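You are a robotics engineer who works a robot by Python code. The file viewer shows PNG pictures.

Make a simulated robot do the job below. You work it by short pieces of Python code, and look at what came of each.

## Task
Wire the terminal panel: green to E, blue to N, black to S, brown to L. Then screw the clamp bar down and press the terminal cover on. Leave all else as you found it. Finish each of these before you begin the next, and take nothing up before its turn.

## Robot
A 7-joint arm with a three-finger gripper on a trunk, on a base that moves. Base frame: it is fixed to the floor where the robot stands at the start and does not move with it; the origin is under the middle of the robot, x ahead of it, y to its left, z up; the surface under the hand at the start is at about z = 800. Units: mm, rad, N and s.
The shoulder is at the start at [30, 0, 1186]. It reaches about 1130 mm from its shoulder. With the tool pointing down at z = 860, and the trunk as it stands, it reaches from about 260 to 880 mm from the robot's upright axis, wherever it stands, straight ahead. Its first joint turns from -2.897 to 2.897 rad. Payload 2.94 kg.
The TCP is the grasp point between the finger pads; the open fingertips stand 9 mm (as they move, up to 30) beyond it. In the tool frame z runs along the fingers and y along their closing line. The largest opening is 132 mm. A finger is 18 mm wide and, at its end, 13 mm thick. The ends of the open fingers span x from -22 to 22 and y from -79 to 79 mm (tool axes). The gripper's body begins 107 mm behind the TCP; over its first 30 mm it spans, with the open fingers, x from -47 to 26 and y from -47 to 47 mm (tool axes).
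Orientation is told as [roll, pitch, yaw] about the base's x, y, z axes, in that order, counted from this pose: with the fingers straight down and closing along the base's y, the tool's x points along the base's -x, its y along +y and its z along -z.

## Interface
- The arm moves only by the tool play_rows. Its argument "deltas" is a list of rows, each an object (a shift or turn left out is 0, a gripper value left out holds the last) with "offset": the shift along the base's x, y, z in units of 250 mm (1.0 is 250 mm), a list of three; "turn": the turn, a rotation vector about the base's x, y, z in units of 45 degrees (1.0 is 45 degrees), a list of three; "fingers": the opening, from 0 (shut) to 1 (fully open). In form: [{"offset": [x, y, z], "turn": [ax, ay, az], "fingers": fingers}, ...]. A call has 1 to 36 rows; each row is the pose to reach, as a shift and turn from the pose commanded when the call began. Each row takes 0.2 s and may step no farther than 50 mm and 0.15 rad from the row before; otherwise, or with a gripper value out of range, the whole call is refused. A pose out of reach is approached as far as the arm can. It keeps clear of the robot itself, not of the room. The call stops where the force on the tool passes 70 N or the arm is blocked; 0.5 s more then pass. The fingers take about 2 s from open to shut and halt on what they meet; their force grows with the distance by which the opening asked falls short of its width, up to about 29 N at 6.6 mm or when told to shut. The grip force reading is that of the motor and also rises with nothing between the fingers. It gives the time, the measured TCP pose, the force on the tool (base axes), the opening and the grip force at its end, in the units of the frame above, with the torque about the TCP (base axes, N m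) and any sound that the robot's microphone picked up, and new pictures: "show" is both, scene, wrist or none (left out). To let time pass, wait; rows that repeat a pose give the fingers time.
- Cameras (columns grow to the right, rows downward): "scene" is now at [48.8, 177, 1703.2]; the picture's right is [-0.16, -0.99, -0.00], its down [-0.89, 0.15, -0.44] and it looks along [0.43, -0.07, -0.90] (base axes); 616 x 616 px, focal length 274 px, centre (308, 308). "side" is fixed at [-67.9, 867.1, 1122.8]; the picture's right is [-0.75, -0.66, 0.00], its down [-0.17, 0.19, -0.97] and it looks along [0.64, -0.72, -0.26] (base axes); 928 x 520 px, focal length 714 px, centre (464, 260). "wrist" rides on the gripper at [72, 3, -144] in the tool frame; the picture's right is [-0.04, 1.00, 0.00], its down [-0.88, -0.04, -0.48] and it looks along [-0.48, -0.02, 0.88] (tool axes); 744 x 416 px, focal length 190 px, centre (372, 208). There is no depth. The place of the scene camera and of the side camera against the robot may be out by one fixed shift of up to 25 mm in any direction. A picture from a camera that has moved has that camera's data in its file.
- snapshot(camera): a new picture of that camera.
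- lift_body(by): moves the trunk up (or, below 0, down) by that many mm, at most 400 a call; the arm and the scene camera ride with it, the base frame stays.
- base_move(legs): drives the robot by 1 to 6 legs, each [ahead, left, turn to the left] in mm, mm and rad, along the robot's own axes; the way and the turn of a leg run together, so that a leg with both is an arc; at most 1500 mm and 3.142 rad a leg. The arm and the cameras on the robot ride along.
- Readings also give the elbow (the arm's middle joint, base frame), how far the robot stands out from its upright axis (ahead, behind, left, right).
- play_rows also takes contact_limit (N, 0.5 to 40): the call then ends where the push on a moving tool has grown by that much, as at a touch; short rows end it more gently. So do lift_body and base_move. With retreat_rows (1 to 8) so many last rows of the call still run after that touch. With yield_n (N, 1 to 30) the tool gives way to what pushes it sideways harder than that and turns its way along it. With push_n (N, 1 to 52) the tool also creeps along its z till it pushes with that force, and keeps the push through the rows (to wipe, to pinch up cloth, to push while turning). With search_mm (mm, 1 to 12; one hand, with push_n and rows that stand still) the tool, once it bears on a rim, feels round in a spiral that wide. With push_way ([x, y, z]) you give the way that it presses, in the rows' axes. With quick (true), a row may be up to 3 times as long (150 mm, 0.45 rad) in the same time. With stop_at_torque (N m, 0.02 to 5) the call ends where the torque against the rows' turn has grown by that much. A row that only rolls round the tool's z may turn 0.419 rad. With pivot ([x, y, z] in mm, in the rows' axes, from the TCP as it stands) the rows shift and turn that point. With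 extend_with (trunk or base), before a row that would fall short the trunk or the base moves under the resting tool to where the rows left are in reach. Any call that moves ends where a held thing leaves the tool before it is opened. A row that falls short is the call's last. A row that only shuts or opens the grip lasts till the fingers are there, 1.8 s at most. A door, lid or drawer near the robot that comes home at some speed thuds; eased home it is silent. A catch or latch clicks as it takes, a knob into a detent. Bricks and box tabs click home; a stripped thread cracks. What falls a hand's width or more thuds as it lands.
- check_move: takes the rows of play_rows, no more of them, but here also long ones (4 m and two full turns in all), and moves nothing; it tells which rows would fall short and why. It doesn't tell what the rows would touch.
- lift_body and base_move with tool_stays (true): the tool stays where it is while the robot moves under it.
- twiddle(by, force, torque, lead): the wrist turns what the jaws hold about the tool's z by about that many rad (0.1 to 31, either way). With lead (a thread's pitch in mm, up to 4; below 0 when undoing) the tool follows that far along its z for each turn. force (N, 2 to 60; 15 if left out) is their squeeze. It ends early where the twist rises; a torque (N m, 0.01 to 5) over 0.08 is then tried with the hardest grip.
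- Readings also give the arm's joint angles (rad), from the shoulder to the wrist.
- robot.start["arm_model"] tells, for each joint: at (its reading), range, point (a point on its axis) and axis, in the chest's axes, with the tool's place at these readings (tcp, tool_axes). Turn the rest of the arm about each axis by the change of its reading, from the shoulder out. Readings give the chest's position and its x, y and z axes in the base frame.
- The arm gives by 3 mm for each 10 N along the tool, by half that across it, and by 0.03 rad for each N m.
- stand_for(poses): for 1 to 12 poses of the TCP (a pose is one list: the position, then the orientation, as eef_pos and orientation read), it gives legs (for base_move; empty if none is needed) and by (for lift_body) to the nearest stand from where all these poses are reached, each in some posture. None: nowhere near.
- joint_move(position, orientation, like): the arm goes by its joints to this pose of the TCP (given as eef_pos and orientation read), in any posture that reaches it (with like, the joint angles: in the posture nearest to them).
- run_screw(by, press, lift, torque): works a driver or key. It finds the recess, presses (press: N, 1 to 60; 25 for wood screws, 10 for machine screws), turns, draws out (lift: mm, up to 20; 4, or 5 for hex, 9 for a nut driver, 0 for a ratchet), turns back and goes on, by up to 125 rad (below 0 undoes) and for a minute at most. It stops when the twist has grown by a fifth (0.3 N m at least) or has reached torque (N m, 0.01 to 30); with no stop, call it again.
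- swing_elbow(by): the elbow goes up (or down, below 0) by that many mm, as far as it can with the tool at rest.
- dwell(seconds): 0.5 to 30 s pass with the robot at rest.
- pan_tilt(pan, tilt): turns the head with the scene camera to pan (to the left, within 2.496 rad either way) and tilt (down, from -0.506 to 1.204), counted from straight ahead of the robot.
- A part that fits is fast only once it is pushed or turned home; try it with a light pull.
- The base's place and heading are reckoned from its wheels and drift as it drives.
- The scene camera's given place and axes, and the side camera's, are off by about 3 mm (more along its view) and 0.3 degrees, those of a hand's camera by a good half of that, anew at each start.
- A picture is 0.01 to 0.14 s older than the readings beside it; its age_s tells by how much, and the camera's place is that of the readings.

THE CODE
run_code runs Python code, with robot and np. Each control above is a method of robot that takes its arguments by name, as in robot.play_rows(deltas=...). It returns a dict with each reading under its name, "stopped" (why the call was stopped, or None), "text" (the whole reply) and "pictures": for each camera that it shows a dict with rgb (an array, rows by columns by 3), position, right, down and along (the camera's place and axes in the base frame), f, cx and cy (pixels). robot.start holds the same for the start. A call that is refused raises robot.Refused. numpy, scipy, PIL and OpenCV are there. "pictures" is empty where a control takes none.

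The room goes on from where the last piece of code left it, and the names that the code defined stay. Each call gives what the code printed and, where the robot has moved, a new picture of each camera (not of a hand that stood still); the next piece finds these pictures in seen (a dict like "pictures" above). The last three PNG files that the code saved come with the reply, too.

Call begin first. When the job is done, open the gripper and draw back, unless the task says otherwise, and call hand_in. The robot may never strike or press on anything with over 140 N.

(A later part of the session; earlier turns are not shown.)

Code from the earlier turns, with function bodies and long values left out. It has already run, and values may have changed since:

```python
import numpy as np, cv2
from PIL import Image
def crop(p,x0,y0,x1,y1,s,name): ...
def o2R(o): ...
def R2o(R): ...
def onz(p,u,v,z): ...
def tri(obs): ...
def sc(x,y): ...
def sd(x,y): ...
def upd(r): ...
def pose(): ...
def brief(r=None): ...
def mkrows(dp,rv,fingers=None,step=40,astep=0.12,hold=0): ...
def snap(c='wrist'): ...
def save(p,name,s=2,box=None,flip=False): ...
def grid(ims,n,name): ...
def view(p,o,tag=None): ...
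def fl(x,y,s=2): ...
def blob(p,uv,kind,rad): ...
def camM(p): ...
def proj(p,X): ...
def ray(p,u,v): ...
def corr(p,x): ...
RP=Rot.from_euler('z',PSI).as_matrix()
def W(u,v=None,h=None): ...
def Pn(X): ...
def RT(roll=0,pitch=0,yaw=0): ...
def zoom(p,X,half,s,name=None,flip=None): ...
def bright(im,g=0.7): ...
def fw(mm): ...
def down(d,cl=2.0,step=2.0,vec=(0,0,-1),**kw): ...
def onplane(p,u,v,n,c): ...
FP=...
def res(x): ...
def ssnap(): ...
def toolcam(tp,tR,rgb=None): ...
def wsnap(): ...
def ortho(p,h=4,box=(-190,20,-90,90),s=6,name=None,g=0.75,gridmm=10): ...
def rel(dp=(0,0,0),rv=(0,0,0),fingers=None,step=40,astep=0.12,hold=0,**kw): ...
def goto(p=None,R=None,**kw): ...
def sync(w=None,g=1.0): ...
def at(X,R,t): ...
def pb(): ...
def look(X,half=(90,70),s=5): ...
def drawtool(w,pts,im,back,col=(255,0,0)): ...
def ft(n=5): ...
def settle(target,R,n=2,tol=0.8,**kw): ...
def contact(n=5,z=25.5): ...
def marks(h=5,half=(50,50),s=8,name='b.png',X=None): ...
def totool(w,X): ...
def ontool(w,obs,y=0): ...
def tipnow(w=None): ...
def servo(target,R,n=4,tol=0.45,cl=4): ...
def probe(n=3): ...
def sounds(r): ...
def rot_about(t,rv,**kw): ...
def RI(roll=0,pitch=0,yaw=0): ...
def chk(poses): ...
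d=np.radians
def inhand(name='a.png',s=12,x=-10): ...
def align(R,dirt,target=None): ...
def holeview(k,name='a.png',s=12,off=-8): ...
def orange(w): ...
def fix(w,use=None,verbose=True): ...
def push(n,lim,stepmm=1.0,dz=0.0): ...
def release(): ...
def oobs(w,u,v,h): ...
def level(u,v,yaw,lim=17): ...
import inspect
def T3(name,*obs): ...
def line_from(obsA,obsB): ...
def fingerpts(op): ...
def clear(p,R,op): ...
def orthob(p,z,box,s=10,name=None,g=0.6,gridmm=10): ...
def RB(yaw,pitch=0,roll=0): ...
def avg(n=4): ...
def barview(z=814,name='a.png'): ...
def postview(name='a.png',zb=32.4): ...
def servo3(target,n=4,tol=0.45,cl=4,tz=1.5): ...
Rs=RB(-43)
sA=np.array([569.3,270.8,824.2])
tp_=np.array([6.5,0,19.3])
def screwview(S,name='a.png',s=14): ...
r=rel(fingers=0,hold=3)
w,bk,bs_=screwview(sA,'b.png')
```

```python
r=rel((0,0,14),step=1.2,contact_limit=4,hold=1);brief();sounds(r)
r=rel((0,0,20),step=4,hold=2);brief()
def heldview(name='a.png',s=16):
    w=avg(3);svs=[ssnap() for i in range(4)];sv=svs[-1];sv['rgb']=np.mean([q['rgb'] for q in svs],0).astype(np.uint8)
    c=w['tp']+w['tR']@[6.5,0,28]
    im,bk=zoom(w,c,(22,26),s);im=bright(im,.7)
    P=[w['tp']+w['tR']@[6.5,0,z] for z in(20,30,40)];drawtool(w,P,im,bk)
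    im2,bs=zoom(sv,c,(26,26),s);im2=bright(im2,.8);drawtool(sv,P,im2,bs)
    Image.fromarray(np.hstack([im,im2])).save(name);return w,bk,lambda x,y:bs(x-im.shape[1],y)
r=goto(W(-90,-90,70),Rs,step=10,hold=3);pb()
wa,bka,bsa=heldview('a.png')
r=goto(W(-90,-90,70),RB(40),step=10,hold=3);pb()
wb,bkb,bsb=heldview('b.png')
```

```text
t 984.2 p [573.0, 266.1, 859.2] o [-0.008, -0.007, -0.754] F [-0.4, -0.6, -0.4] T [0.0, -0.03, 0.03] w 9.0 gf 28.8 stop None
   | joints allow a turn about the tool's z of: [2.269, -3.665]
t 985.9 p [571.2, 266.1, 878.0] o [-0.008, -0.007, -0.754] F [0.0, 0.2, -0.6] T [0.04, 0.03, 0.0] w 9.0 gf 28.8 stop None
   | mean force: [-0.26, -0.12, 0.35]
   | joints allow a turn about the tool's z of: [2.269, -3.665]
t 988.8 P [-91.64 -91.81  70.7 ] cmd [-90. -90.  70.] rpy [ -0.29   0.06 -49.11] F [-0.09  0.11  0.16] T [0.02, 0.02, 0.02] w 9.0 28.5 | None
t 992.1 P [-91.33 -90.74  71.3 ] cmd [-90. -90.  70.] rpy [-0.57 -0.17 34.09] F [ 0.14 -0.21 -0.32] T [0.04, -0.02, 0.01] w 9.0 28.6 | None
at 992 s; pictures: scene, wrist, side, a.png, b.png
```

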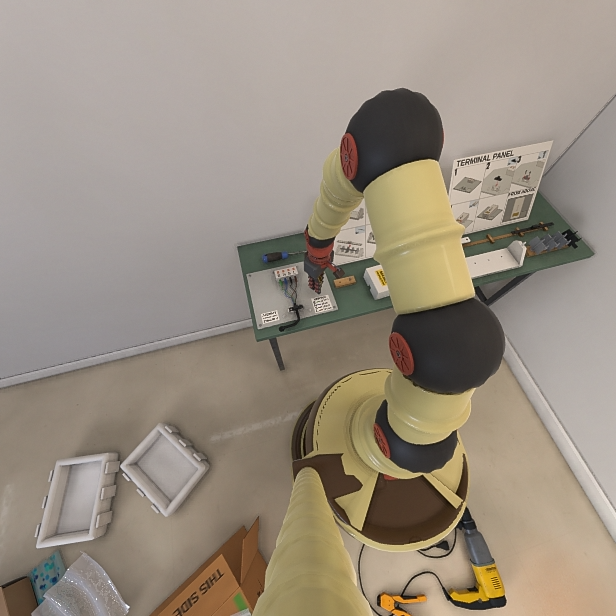

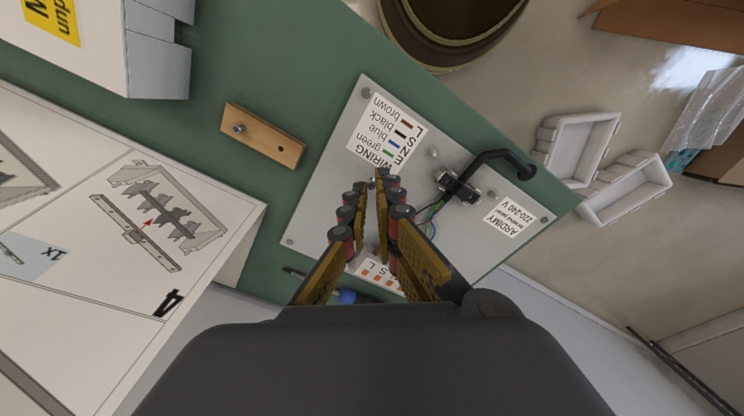

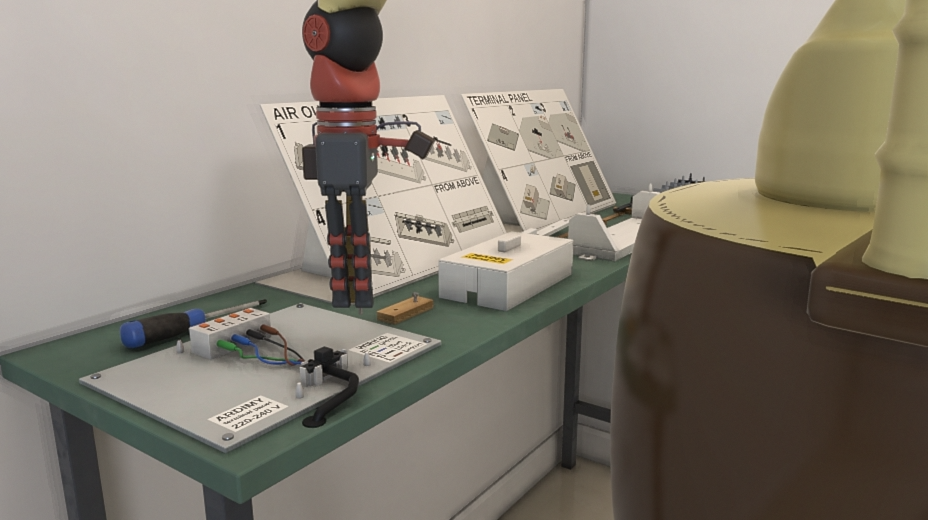

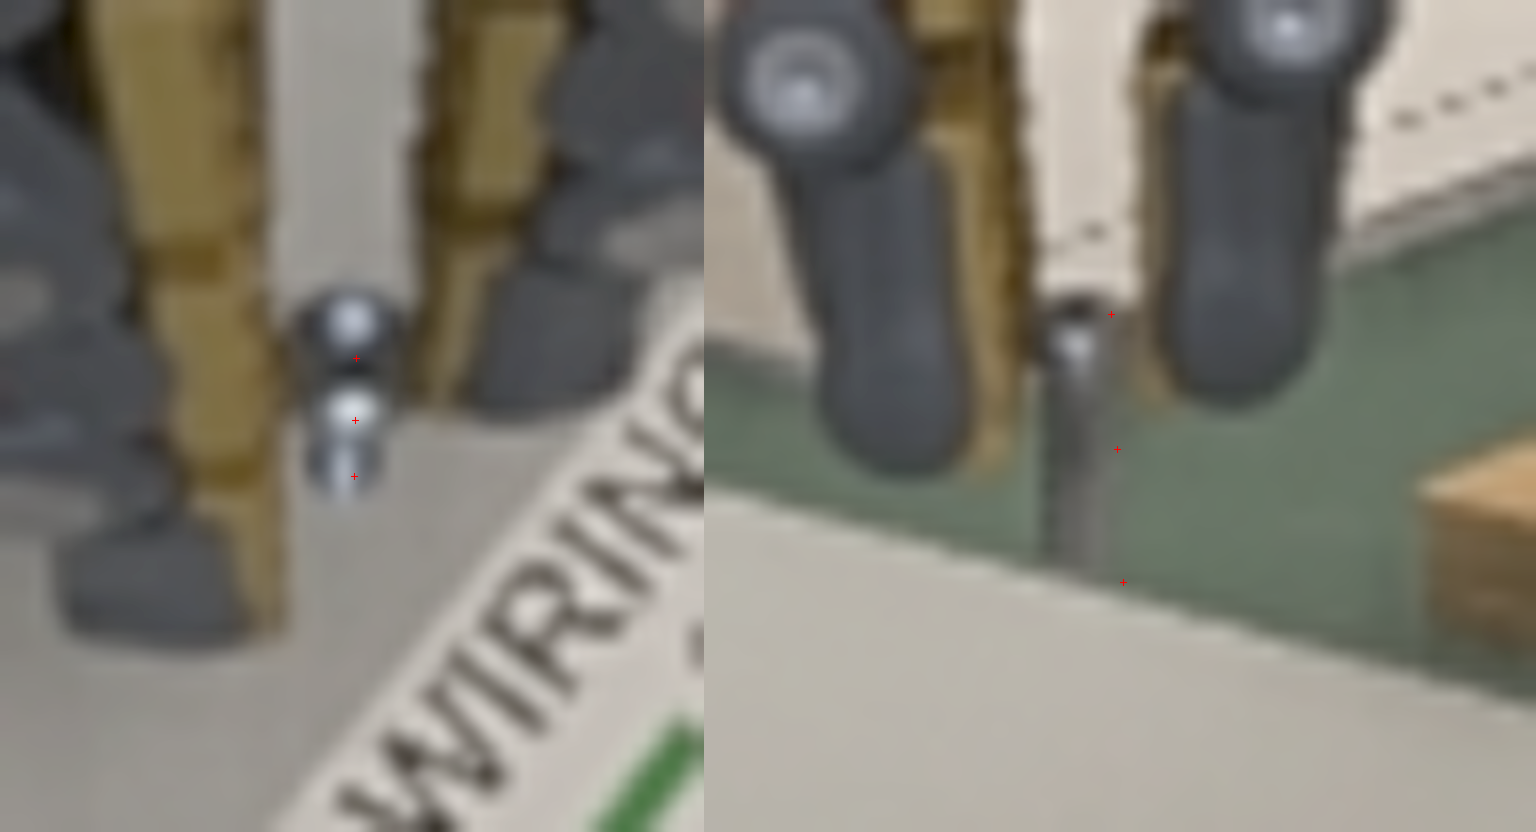

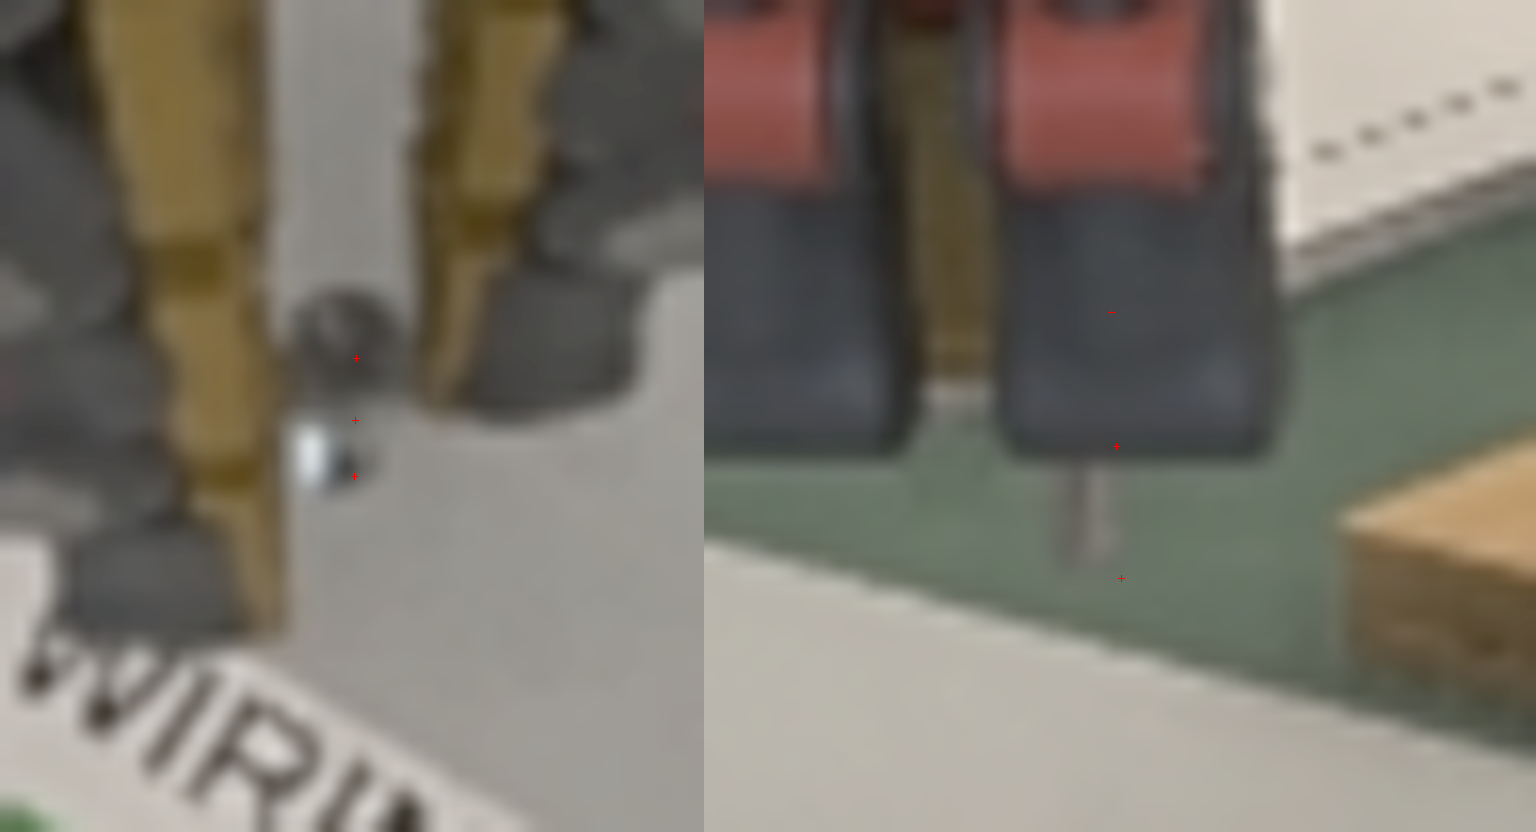

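```python
PL=np.array(FP.pop('pL'));PR=np.array(FP.pop('pR'))
tip=np.array([6.2,0.85,39.0])
Rs1=RT(0,0,d(63))
goto(at([PL[0],PL[1],40],Rs1,tip),Rs1,step=10,hold=1);pb()
servo3([PL[0],PL[1],21],tol=0.4,cl=3)
def holeview2(P,name='a.png',s=16):
    w=fix(avg(3));svs=[ssnap() for i in range(3)];sv=svs[-1];sv['rgb']=np.mean([q['rgb'] for q in svs],0).astype(np.uint8)
    c=W(P[0],P[1],20)
    im,bk=zoom(w,c,(24,26),s);im=bright(im,.55)
    drawtool(w,[w['tp']+w['tR']@tip],im,bk);drawtool(w,[W(P[0],P[1],13),W(P[0],P[1],17)],im,bk,col=(0,255,0))
    im2,bs=zoom(sv,c,(26,26),s);im2=bright(im2,.7);drawtool(sv,[w['tp']+w['tR']@tip],im2,bs);drawtool(sv,[W(P[0],P[1],17)],im2,bs,col=(0,255,0))
    Image.fromarray(np.hstack([im,im2])).save(name);print('tip',tipnow(w));return w,bk,lambda x,y:bs(x-im.shape[1],y)
w,bk,bs_=holeview2(PL)
```

```text
t 995.1 P [-128.24   21.95   78.2 ] cmd [-128.18   23.1    79.  ] rpy [-0.23 -0.52 62.63] F [ 0.37 -0.34 -1.3 ] T [-0.03, 0.03, -0.01] w 9.0 29.2 | None
Traceback (most recent call last):
  File "code104", line 5, in <module>
    servo3([PL[0],PL[1],21],tol=0.4,cl=3)
    ~~~~~~^^^^^^^^^^^^^^^^^^^^^^^^^^^^^^^
  File "code95", line 4, in servo3
    w=fix(wsnap(),verbose=False);e=np.array(target,float)-tipnow(w)
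  File "code55", line 20, in fix
    X=W(FP[k]);uv=proj(w,X);dd=np.linalg.norm(X-w['position'])
        ~~^^^
KeyError: 'pL'
at 995 s; pictures: scene, wrist, side
```

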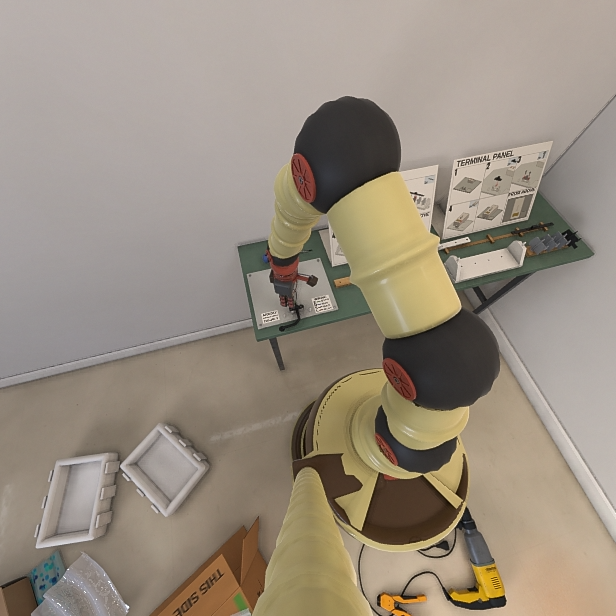

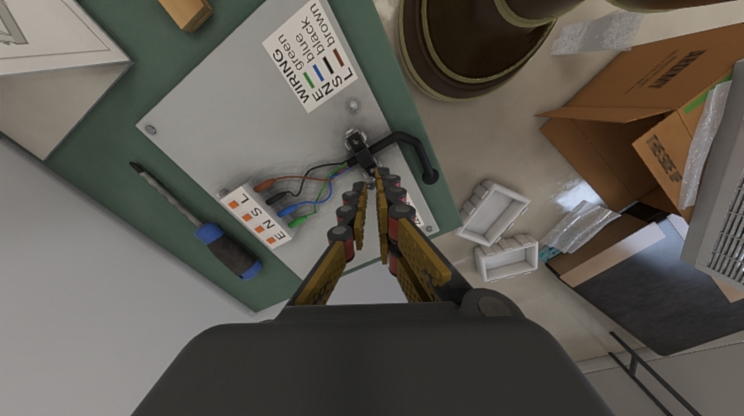

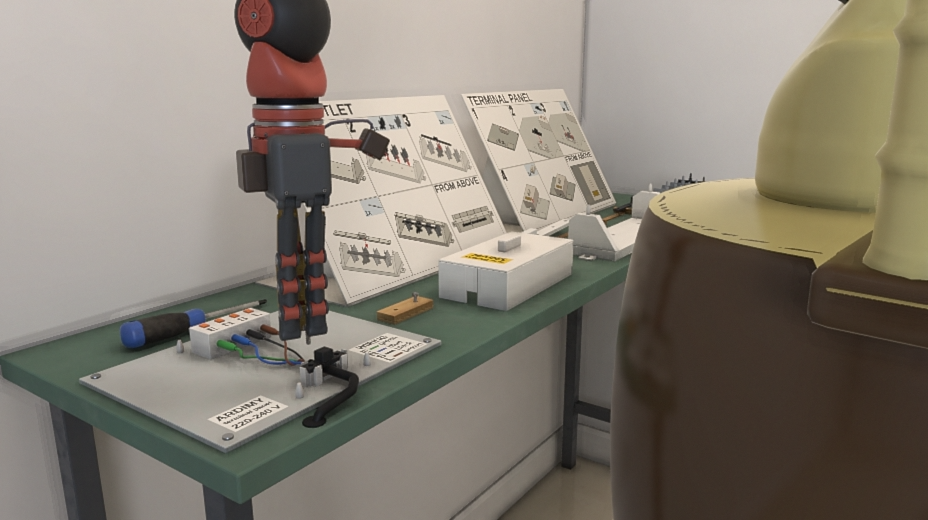

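```python
FP['pL']=list(PL);FP['pR']=list(PR)
src=inspect.getsource(fix);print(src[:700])
fix0=fix
def fix(w,use=('bE','bN','bS','bL'),verbose=True): return fix0(w,list(use),verbose)
servo3([PL[0],PL[1],21],tol=0.4,cl=3)
def holeview2(P,name='a.png',s=16):
    w=fix(avg(3));svs=[ssnap() for i in range(3)];sv=svs[-1];sv['rgb']=np.mean([q['rgb'] for q in svs],0).astype(np.uint8)
    c=W(P[0],P[1],20)
    im,bk=zoom(w,c,(24,26),s);im=bright(im,.55)
    drawtool(w,[w['tp']+w['tR']@tip],im,bk);drawtool(w,[W(P[0],P[1],13),W(P[0],P[1],17)],im,bk,col=(0,255,0))
    im2,bs=zoom(sv,c,(26,26),s);im2=bright(im2,.7);drawtool(sv,[w['tp']+w['tR']@tip],im2,bs);drawtool(sv,[W(P[0],P[1],17)],im2,bs,col=(0,255,0))
    Image.fromarray(np.hstack([im,im2])).save(name);print('tip',tipnow(w));return w,bk,lambda x,y:bs(x-im.shape[1],y)
w,bk,bs_=holeview2(PL)
```

```text
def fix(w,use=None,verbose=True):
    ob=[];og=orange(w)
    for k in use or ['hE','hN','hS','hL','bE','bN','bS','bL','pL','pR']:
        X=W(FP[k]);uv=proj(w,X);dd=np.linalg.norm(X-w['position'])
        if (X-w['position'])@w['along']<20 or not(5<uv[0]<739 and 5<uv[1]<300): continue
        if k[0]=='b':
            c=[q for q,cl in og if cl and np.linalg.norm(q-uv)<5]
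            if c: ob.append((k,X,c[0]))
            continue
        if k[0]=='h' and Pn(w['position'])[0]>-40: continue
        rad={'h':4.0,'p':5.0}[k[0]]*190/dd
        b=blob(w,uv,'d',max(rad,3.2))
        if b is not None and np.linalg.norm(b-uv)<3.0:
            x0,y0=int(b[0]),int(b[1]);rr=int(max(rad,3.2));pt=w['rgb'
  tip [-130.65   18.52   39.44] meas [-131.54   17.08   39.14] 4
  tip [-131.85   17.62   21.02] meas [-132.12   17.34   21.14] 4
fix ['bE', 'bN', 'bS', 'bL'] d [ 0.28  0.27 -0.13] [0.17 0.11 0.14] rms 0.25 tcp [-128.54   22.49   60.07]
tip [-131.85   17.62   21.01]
at 998 s; pictures: scene, wrist, side, a.png
```

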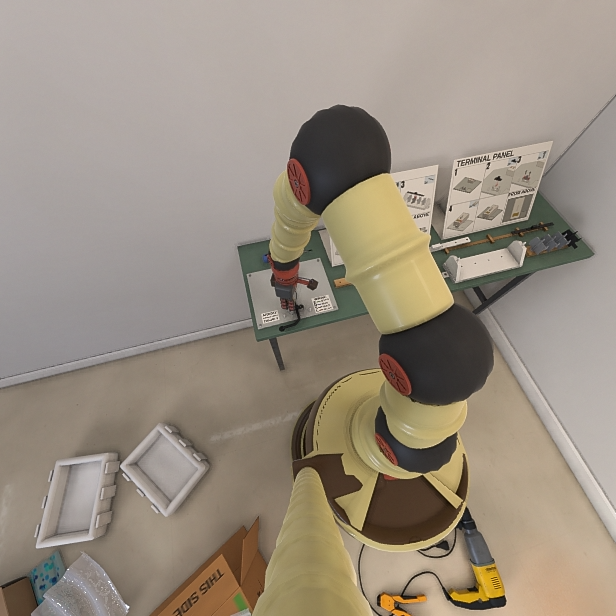

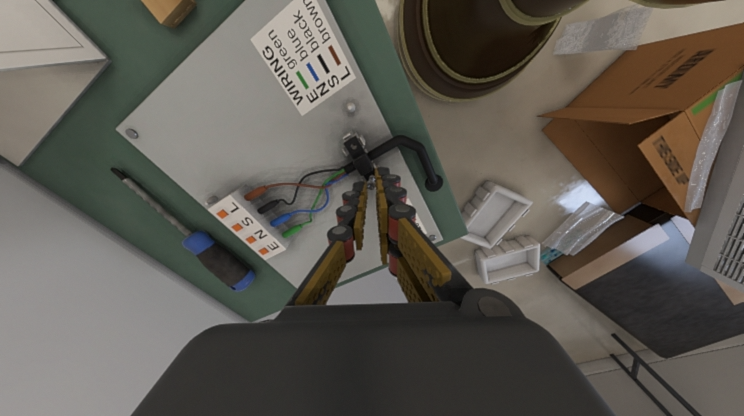

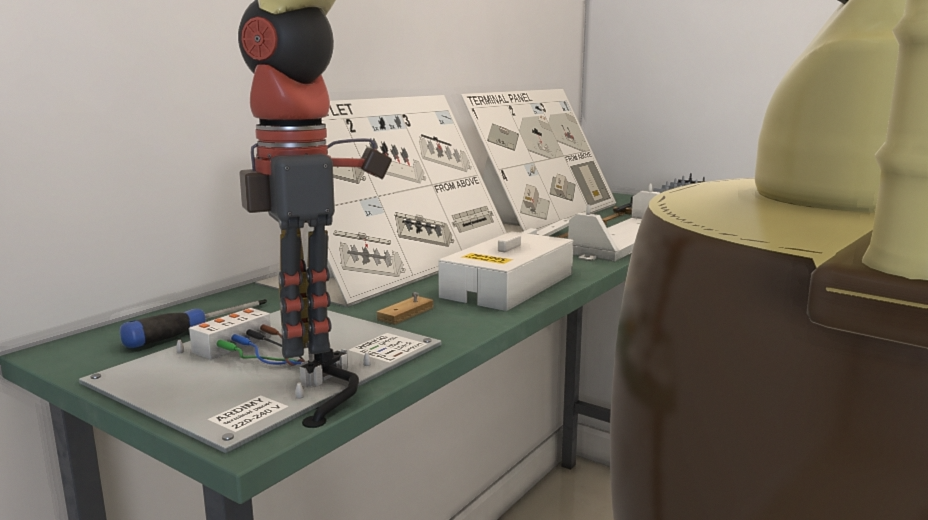

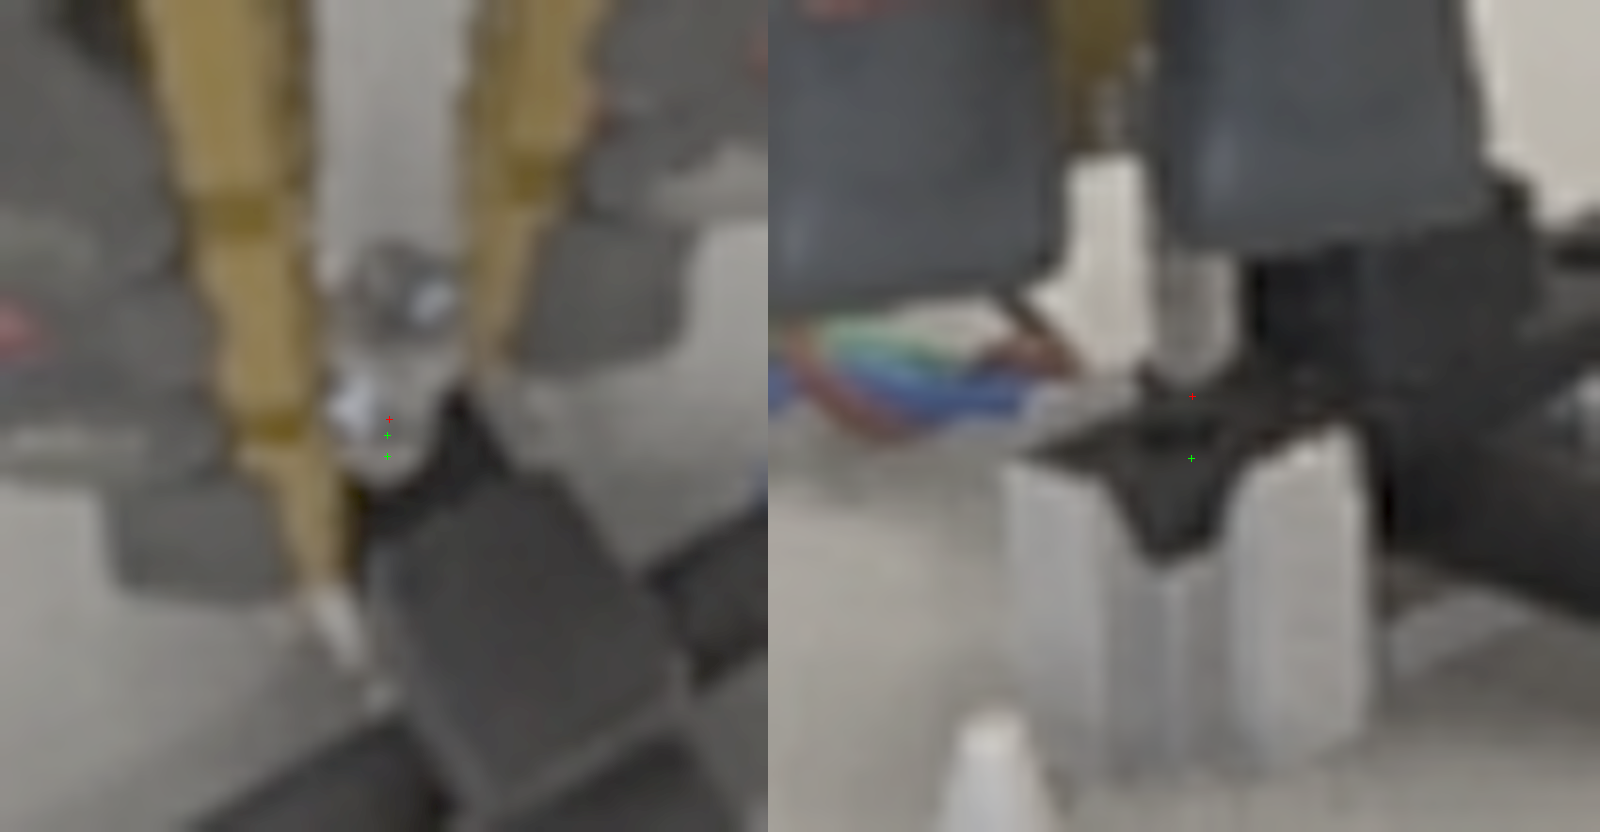

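```python
def lower(P,n,lim=2.5,hmin=5.5,g=0.5):
    e=np.zeros(2)
    for i in range(n):
        r=rel(RP@np.array([e[0]*g,e[1]*g,-1.0]),hold=2);sounds(r)
        if r['stopped']: pb();break
        w=fix(wsnap(),verbose=False);Fm=np.array(r['mean force'])@RP;t=tipnow(w)
        print('tip',t,'F',Fm,'w',r['grip_width'])
        e=(P[:2]-t[:2]) if t[2]>13.5 else np.zeros(2)
        e=np.where(np.abs(e)>0.3,e,0)
        if Fm[2]>lim or t[2]<hmin or np.abs(Fm[:2]).max()>4: break
lower(PL,17)
w,bk,bs_=holeview2(PL)
```

```text
tip [-132.08   17.64   20.15] F [-0.06  0.1   0.24] w 9.0
tip [-132.12   17.58   20.26] F [-0.19  0.02 -0.39] w 9.0
tip [-132.36   18.76   19.86] F [ 0.18 -0.17 -0.07] w 9.0
tip [-130.91   17.26   18.36] F [ 0.17 -0.17 -0.03] w 9.0
tip [-131.54   17.42   18.08] F [-0.2  -0.41 -0.05] w 9.0
tip [-132.73   17.77   16.35] F [0.06 0.05 0.27] w 9.0
tip [-131.08   18.14   14.56] F [ 0.18 -0.05 -0.08] w 9.0
tip [-132.14   17.98   14.17] F [-0.23  0.09  0.12] w 9.0
tip [-132.31   17.85   13.64] F [-0.42  0.15  0.49] w 9.0
tip [-131.19   17.93   12.62] F [-0.02  0.43  0.2 ] w 9.0
tip [-130.46   17.43   10.99] F [-0.55  0.48  0.11] w 9.0
tip [-130.77   17.1    10.17] F [-0.29  0.44 -0.01] w 9.0
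tip [-131.42   17.64    9.45] F [ 0.12  0.67 -0.2 ] w 9.0
tip [-130.87   17.63    8.06] F [ 0.12  0.54 -0.42] w 9.0
tip [-131.38   18.36    6.98] F [-0.81 -0.33  0.5 ] w 9.0
tip [-131.42   18.54    7.09] F [-0.43  0.1  -0.35] w 9.0
tip [-131.8    18.59    6.72] F [-0.35 -0.15  0.9 ] w 9.0
fix ['bE', 'bN', 'bS', 'bL'] d [0.8  0.02 0.2 ] [ 0.33 -0.28 -0.22] rms 0.4 tcp [-128.25   23.86   45.7 ]
tip [-131.79   18.59    6.72]
at 1010 s; pictures: scene, wrist, side, a.png
```

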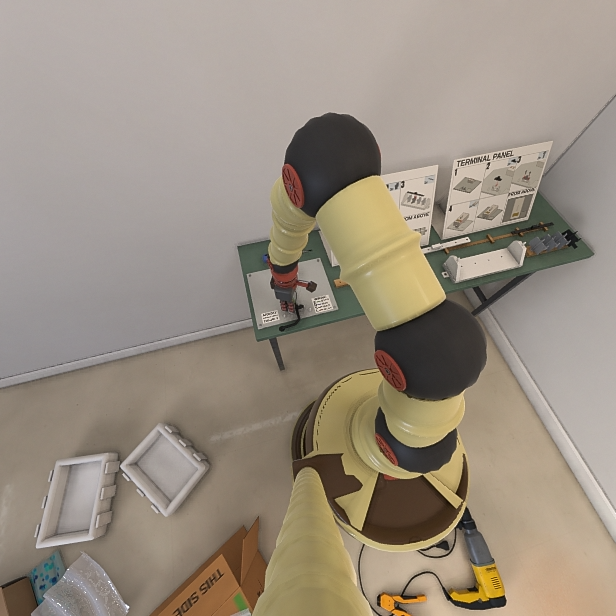

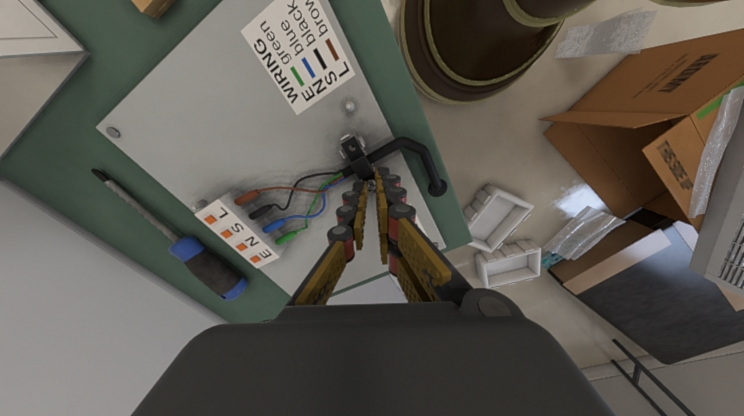

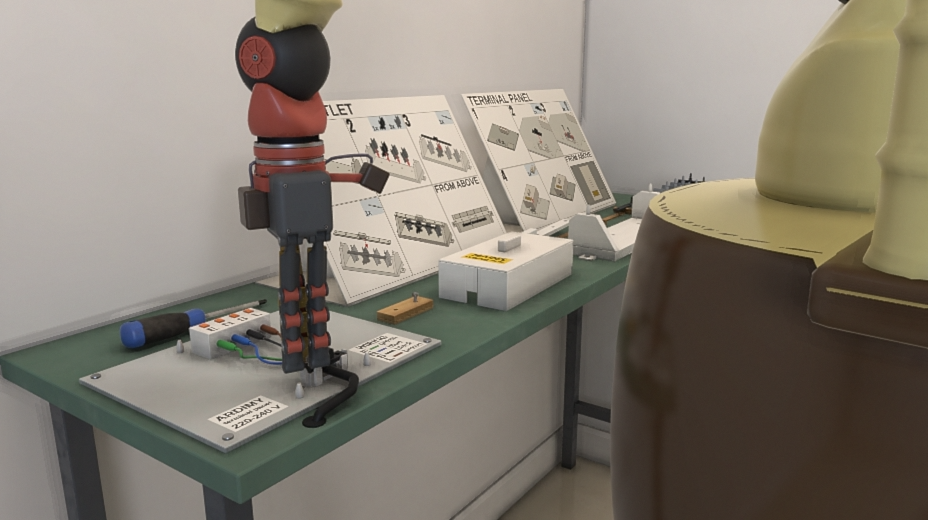

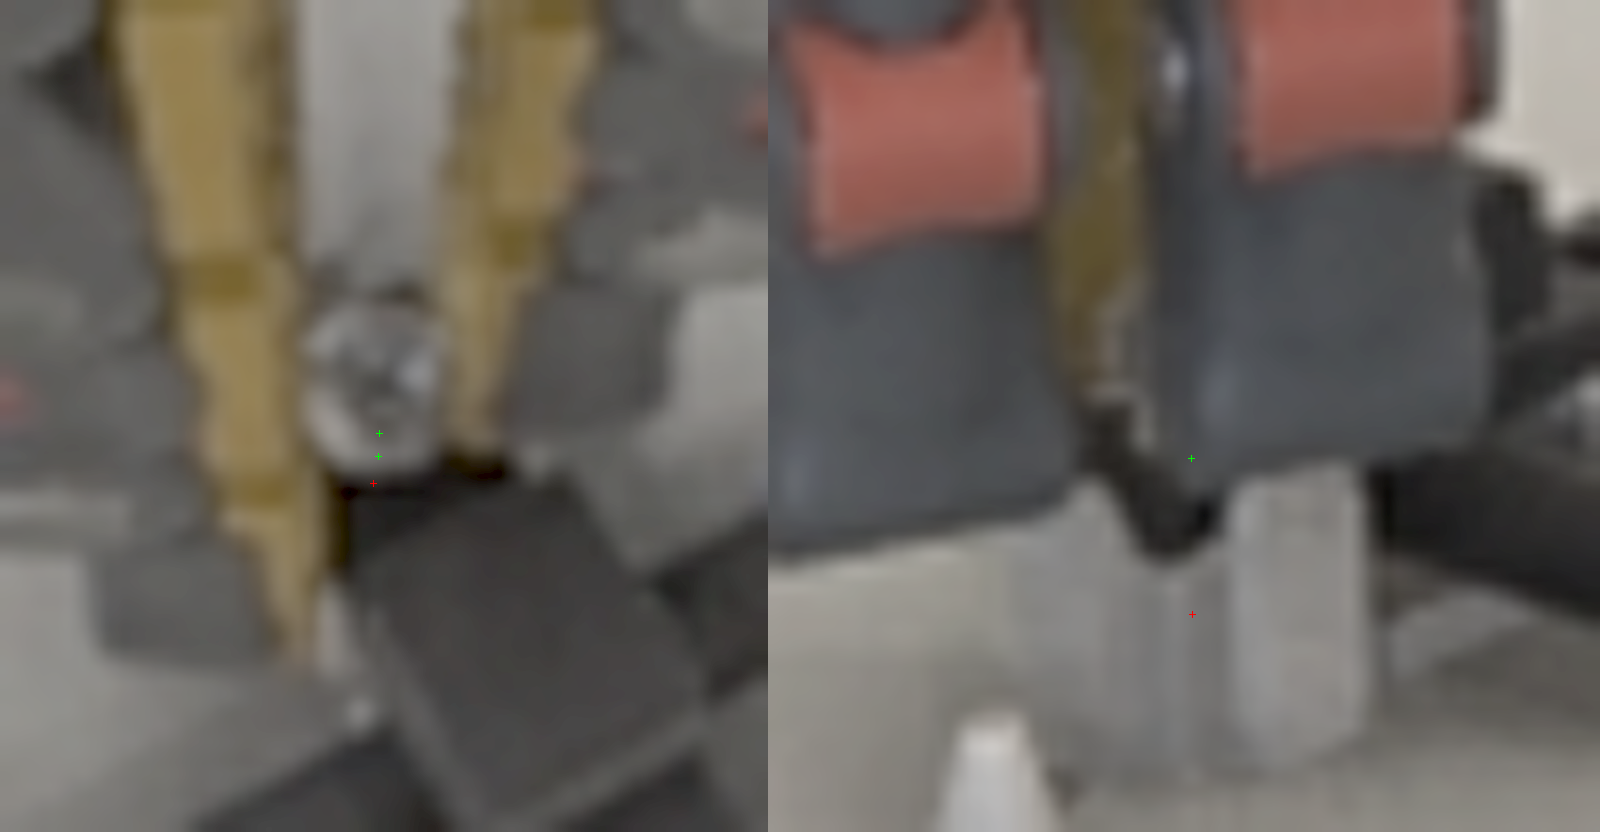

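```python
lower(PL,4,lim=2.0,hmin=4)
contact(3,z=39)
r=rel((0,0,0.8),hold=1)
r=rel(fingers=fw(12.5),hold=3);sounds(r);pb()
r=rel((0,0,20),step=2,contact_limit=3,hold=1);sounds(r);pb()
r=goto(W(-70,-40,80),RT(),step=10,hold=3);pb()
w=fix(avg());ortho(w,24,(-160,-100,-40,40),12,'a.png',g=.55)
sv=ssnap();im,bsv=zoom(sv,W(-132,0,15),(45,35),12,'b.png')
```

```text
tip [-131.41   17.83    5.57] F [-2.6   1.61  5.2 ] w 9.0
P [-128.1    22.34   44.1 ] Ftool [ 0.9   3.21 -5.79] Ttool [-169.89   87.18   30.59] contact x,y 9.0 7.7
t 1014.2 P [-128.35   22.87   44.4 ] cmd [-128.42   23.14   43.36] rpy [-0.06  0.11 63.03] F [-0.99 -0.41  3.91] T [-0.01, 0.07, -0.03] w 10.3 0.1 | None
t 1016.6 P [-128.44   21.97   65.  ] cmd [-128.42   23.14   63.36] rpy [-0.4  -0.34 62.92] F [ 0.25 -0.53  0.2 ] T [0.02, -0.01, -0.02] w 12.2 0.0 | None
t 1019.3 P [-67.96 -41.68  80.2 ] cmd [-70. -40.  80.] rpy [-0.06  0.06 -0.17] F [ 0.3  -0.28  0.  ] T [0.01, 0.01, 0.0] w 12.2 0.1 | None
fix [] d [0. 0. 0.] [0. 0. 0.] rms 0.0 tcp [-67.96 -41.68  80.2 ]
at 1019 s; pictures: scene, wrist, side, a.png, b.png
```

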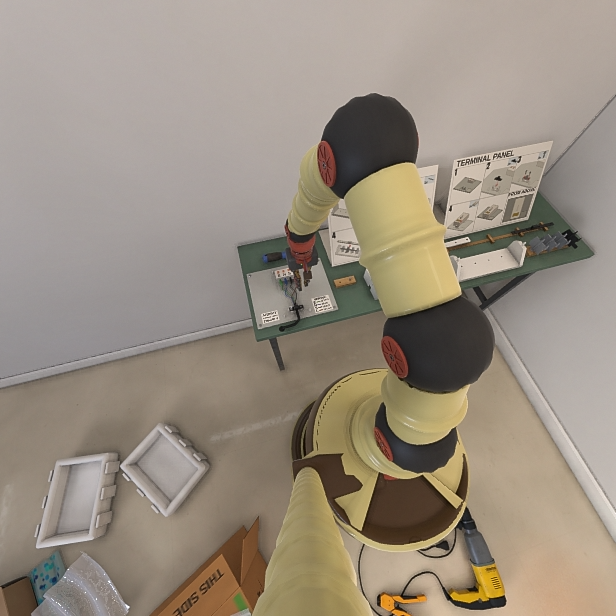

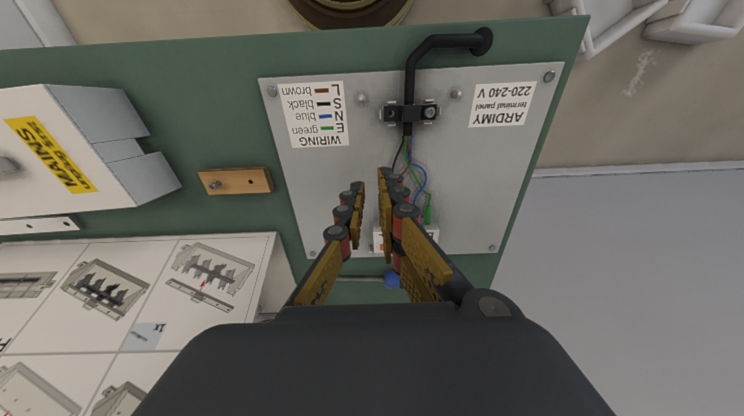

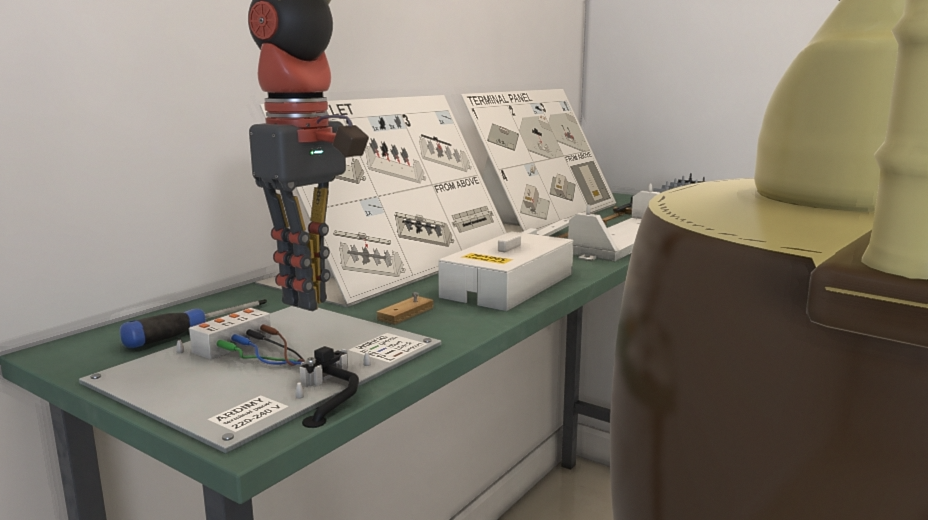

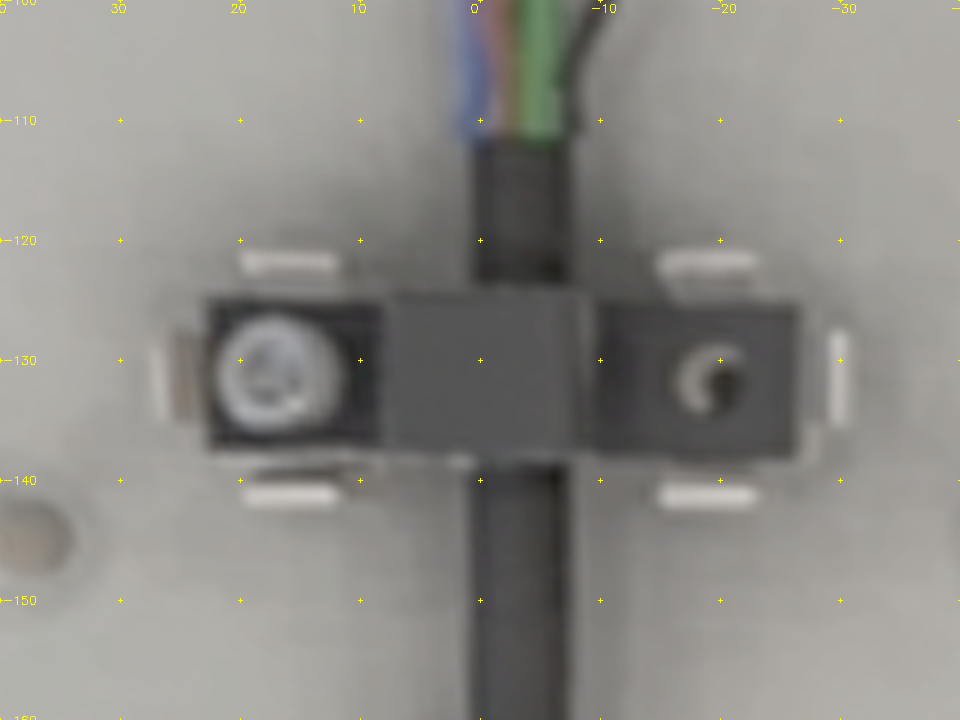

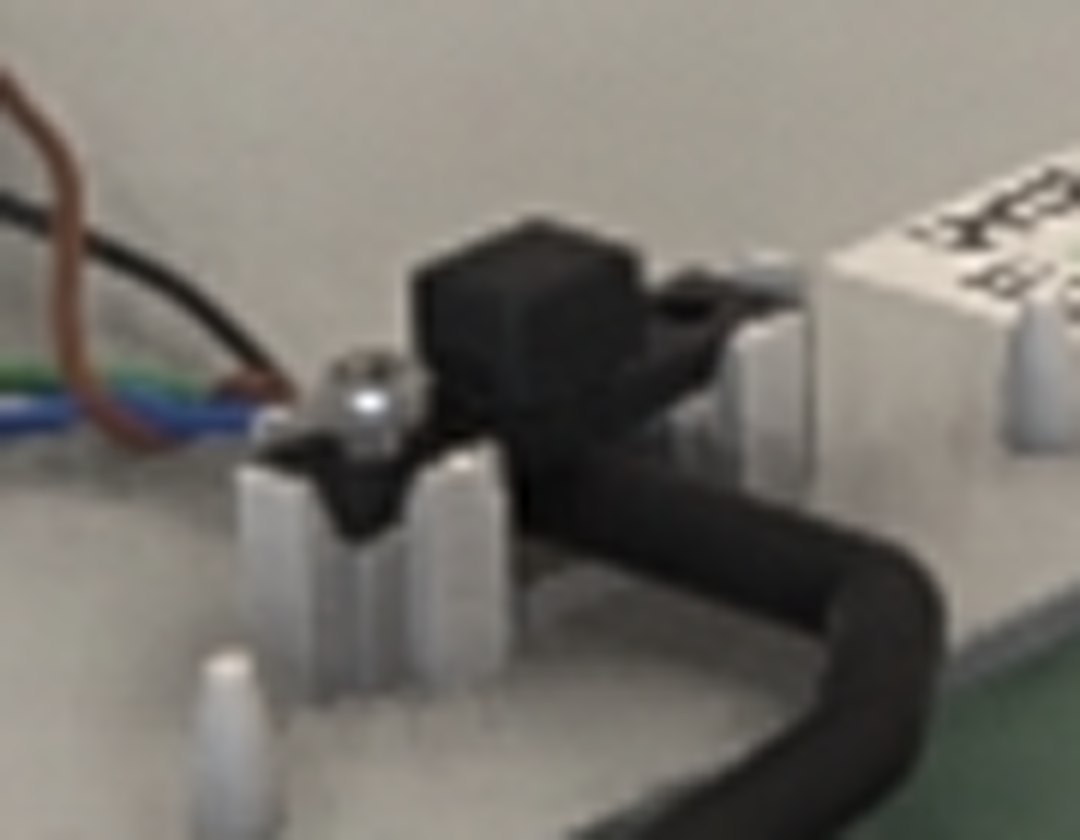

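```python
sB=np.array([572.7,230.6,824.2])
goto(W(-70,-60,95),RT(),step=10)
goto(sB-Rs@tp_+[0,0,50],Rs,step=15,fingers=fw(16))
r=settle(sB-Rs@tp_+[0,0,11],Rs,step=4,contact_limit=3);brief()
w,bk,bs_=screwview(sB)
```

```text
t 1027.6 p [576.6, 227.4, 854.1] o [-0.001, -0.005, -0.753] F [-0.5, 0.0, -0.5] T [0.01, 0.02, -0.02] w 16.0 gf 0.2 stop None
   | mean force: [-0.13, 0.33, 0.01]
   | joints allow a turn about the tool's z of: [2.269, -3.491]
at 1028 s; pictures: scene, wrist, side, a.png
```

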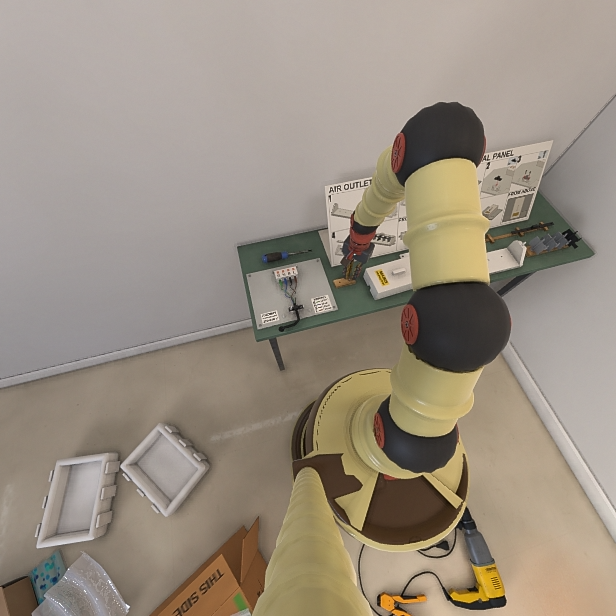

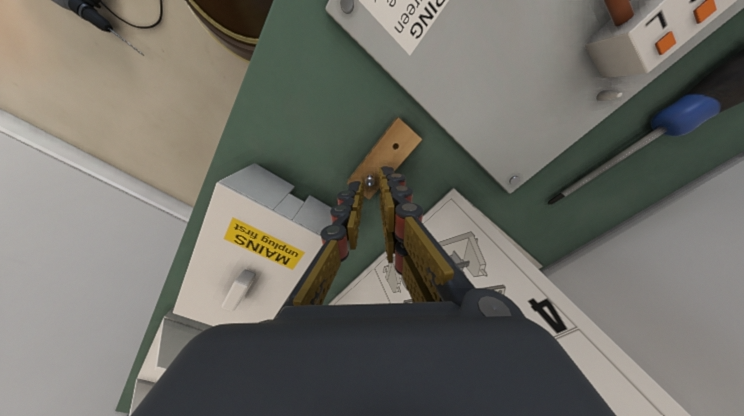

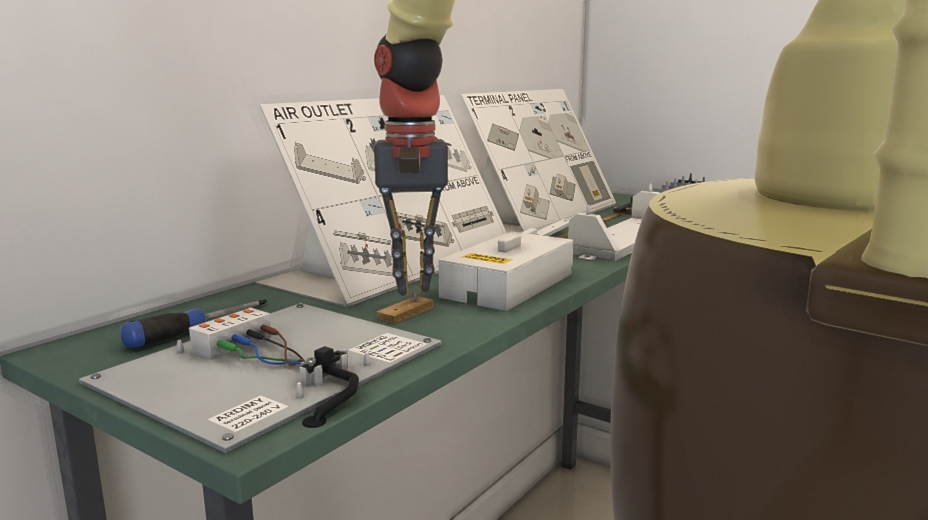

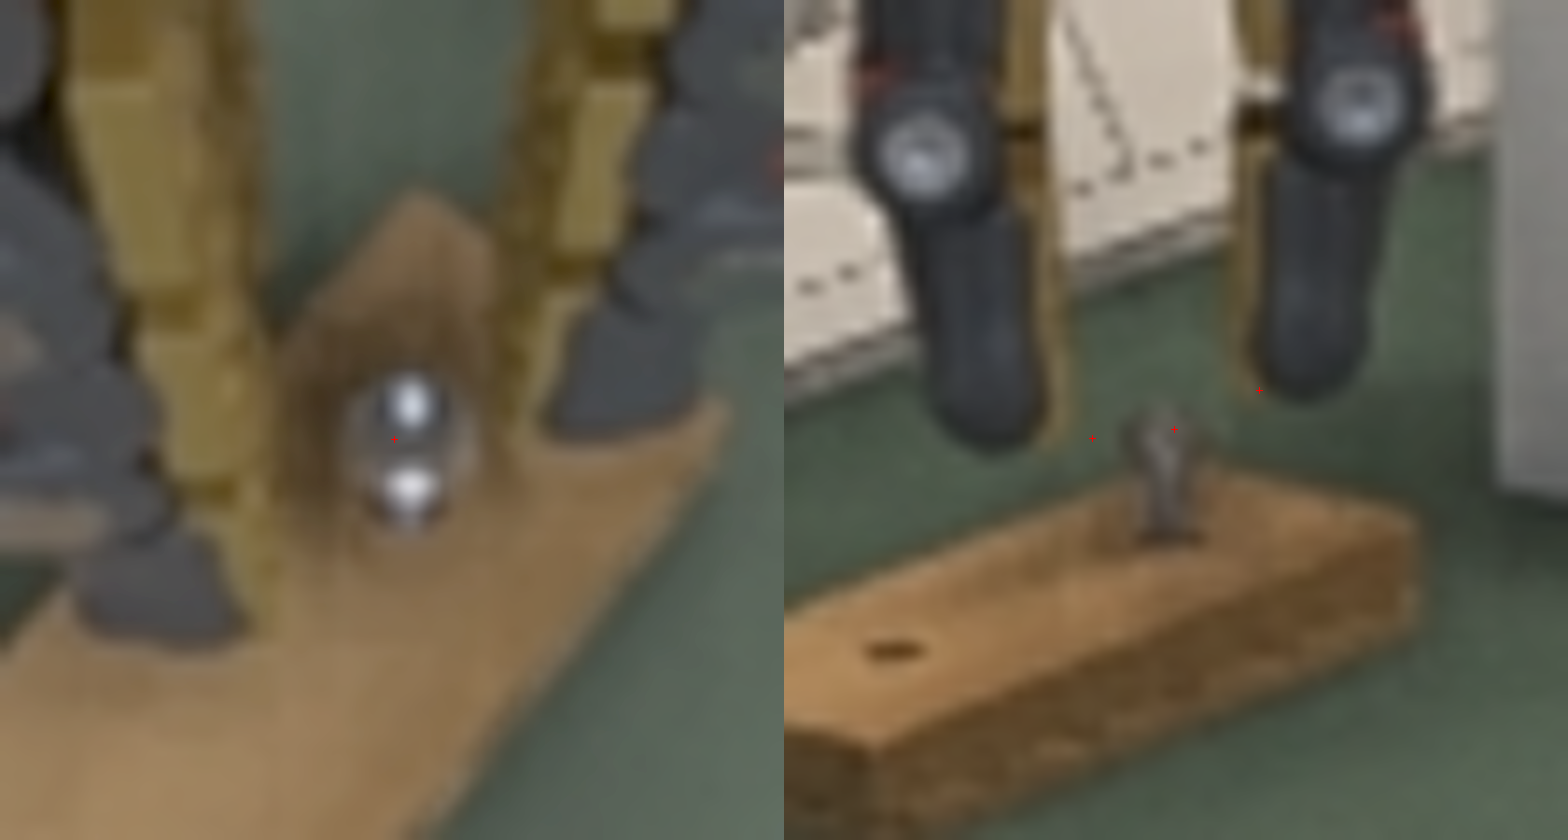

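```python
r=rel(Rs@np.array([-0.2,-0.6,10.0]),step=1.5,contact_limit=3,hold=2);brief()
w,bk,bs_=screwview(sB)
```

```text
t 1029.6 p [576.9, 225.2, 846.3] o [-0.001, -0.005, -0.753] F [0.2, -0.1, -0.7] T [0.02, 0.0, -0.02] w 16.0 gf 0.0 stop None
   | mean force: [0.19, 0.03, -0.57]
   | joints allow a turn about the tool's z of: [2.269, -3.491]
at 1030 s; pictures: scene, wrist, side, a.png
```

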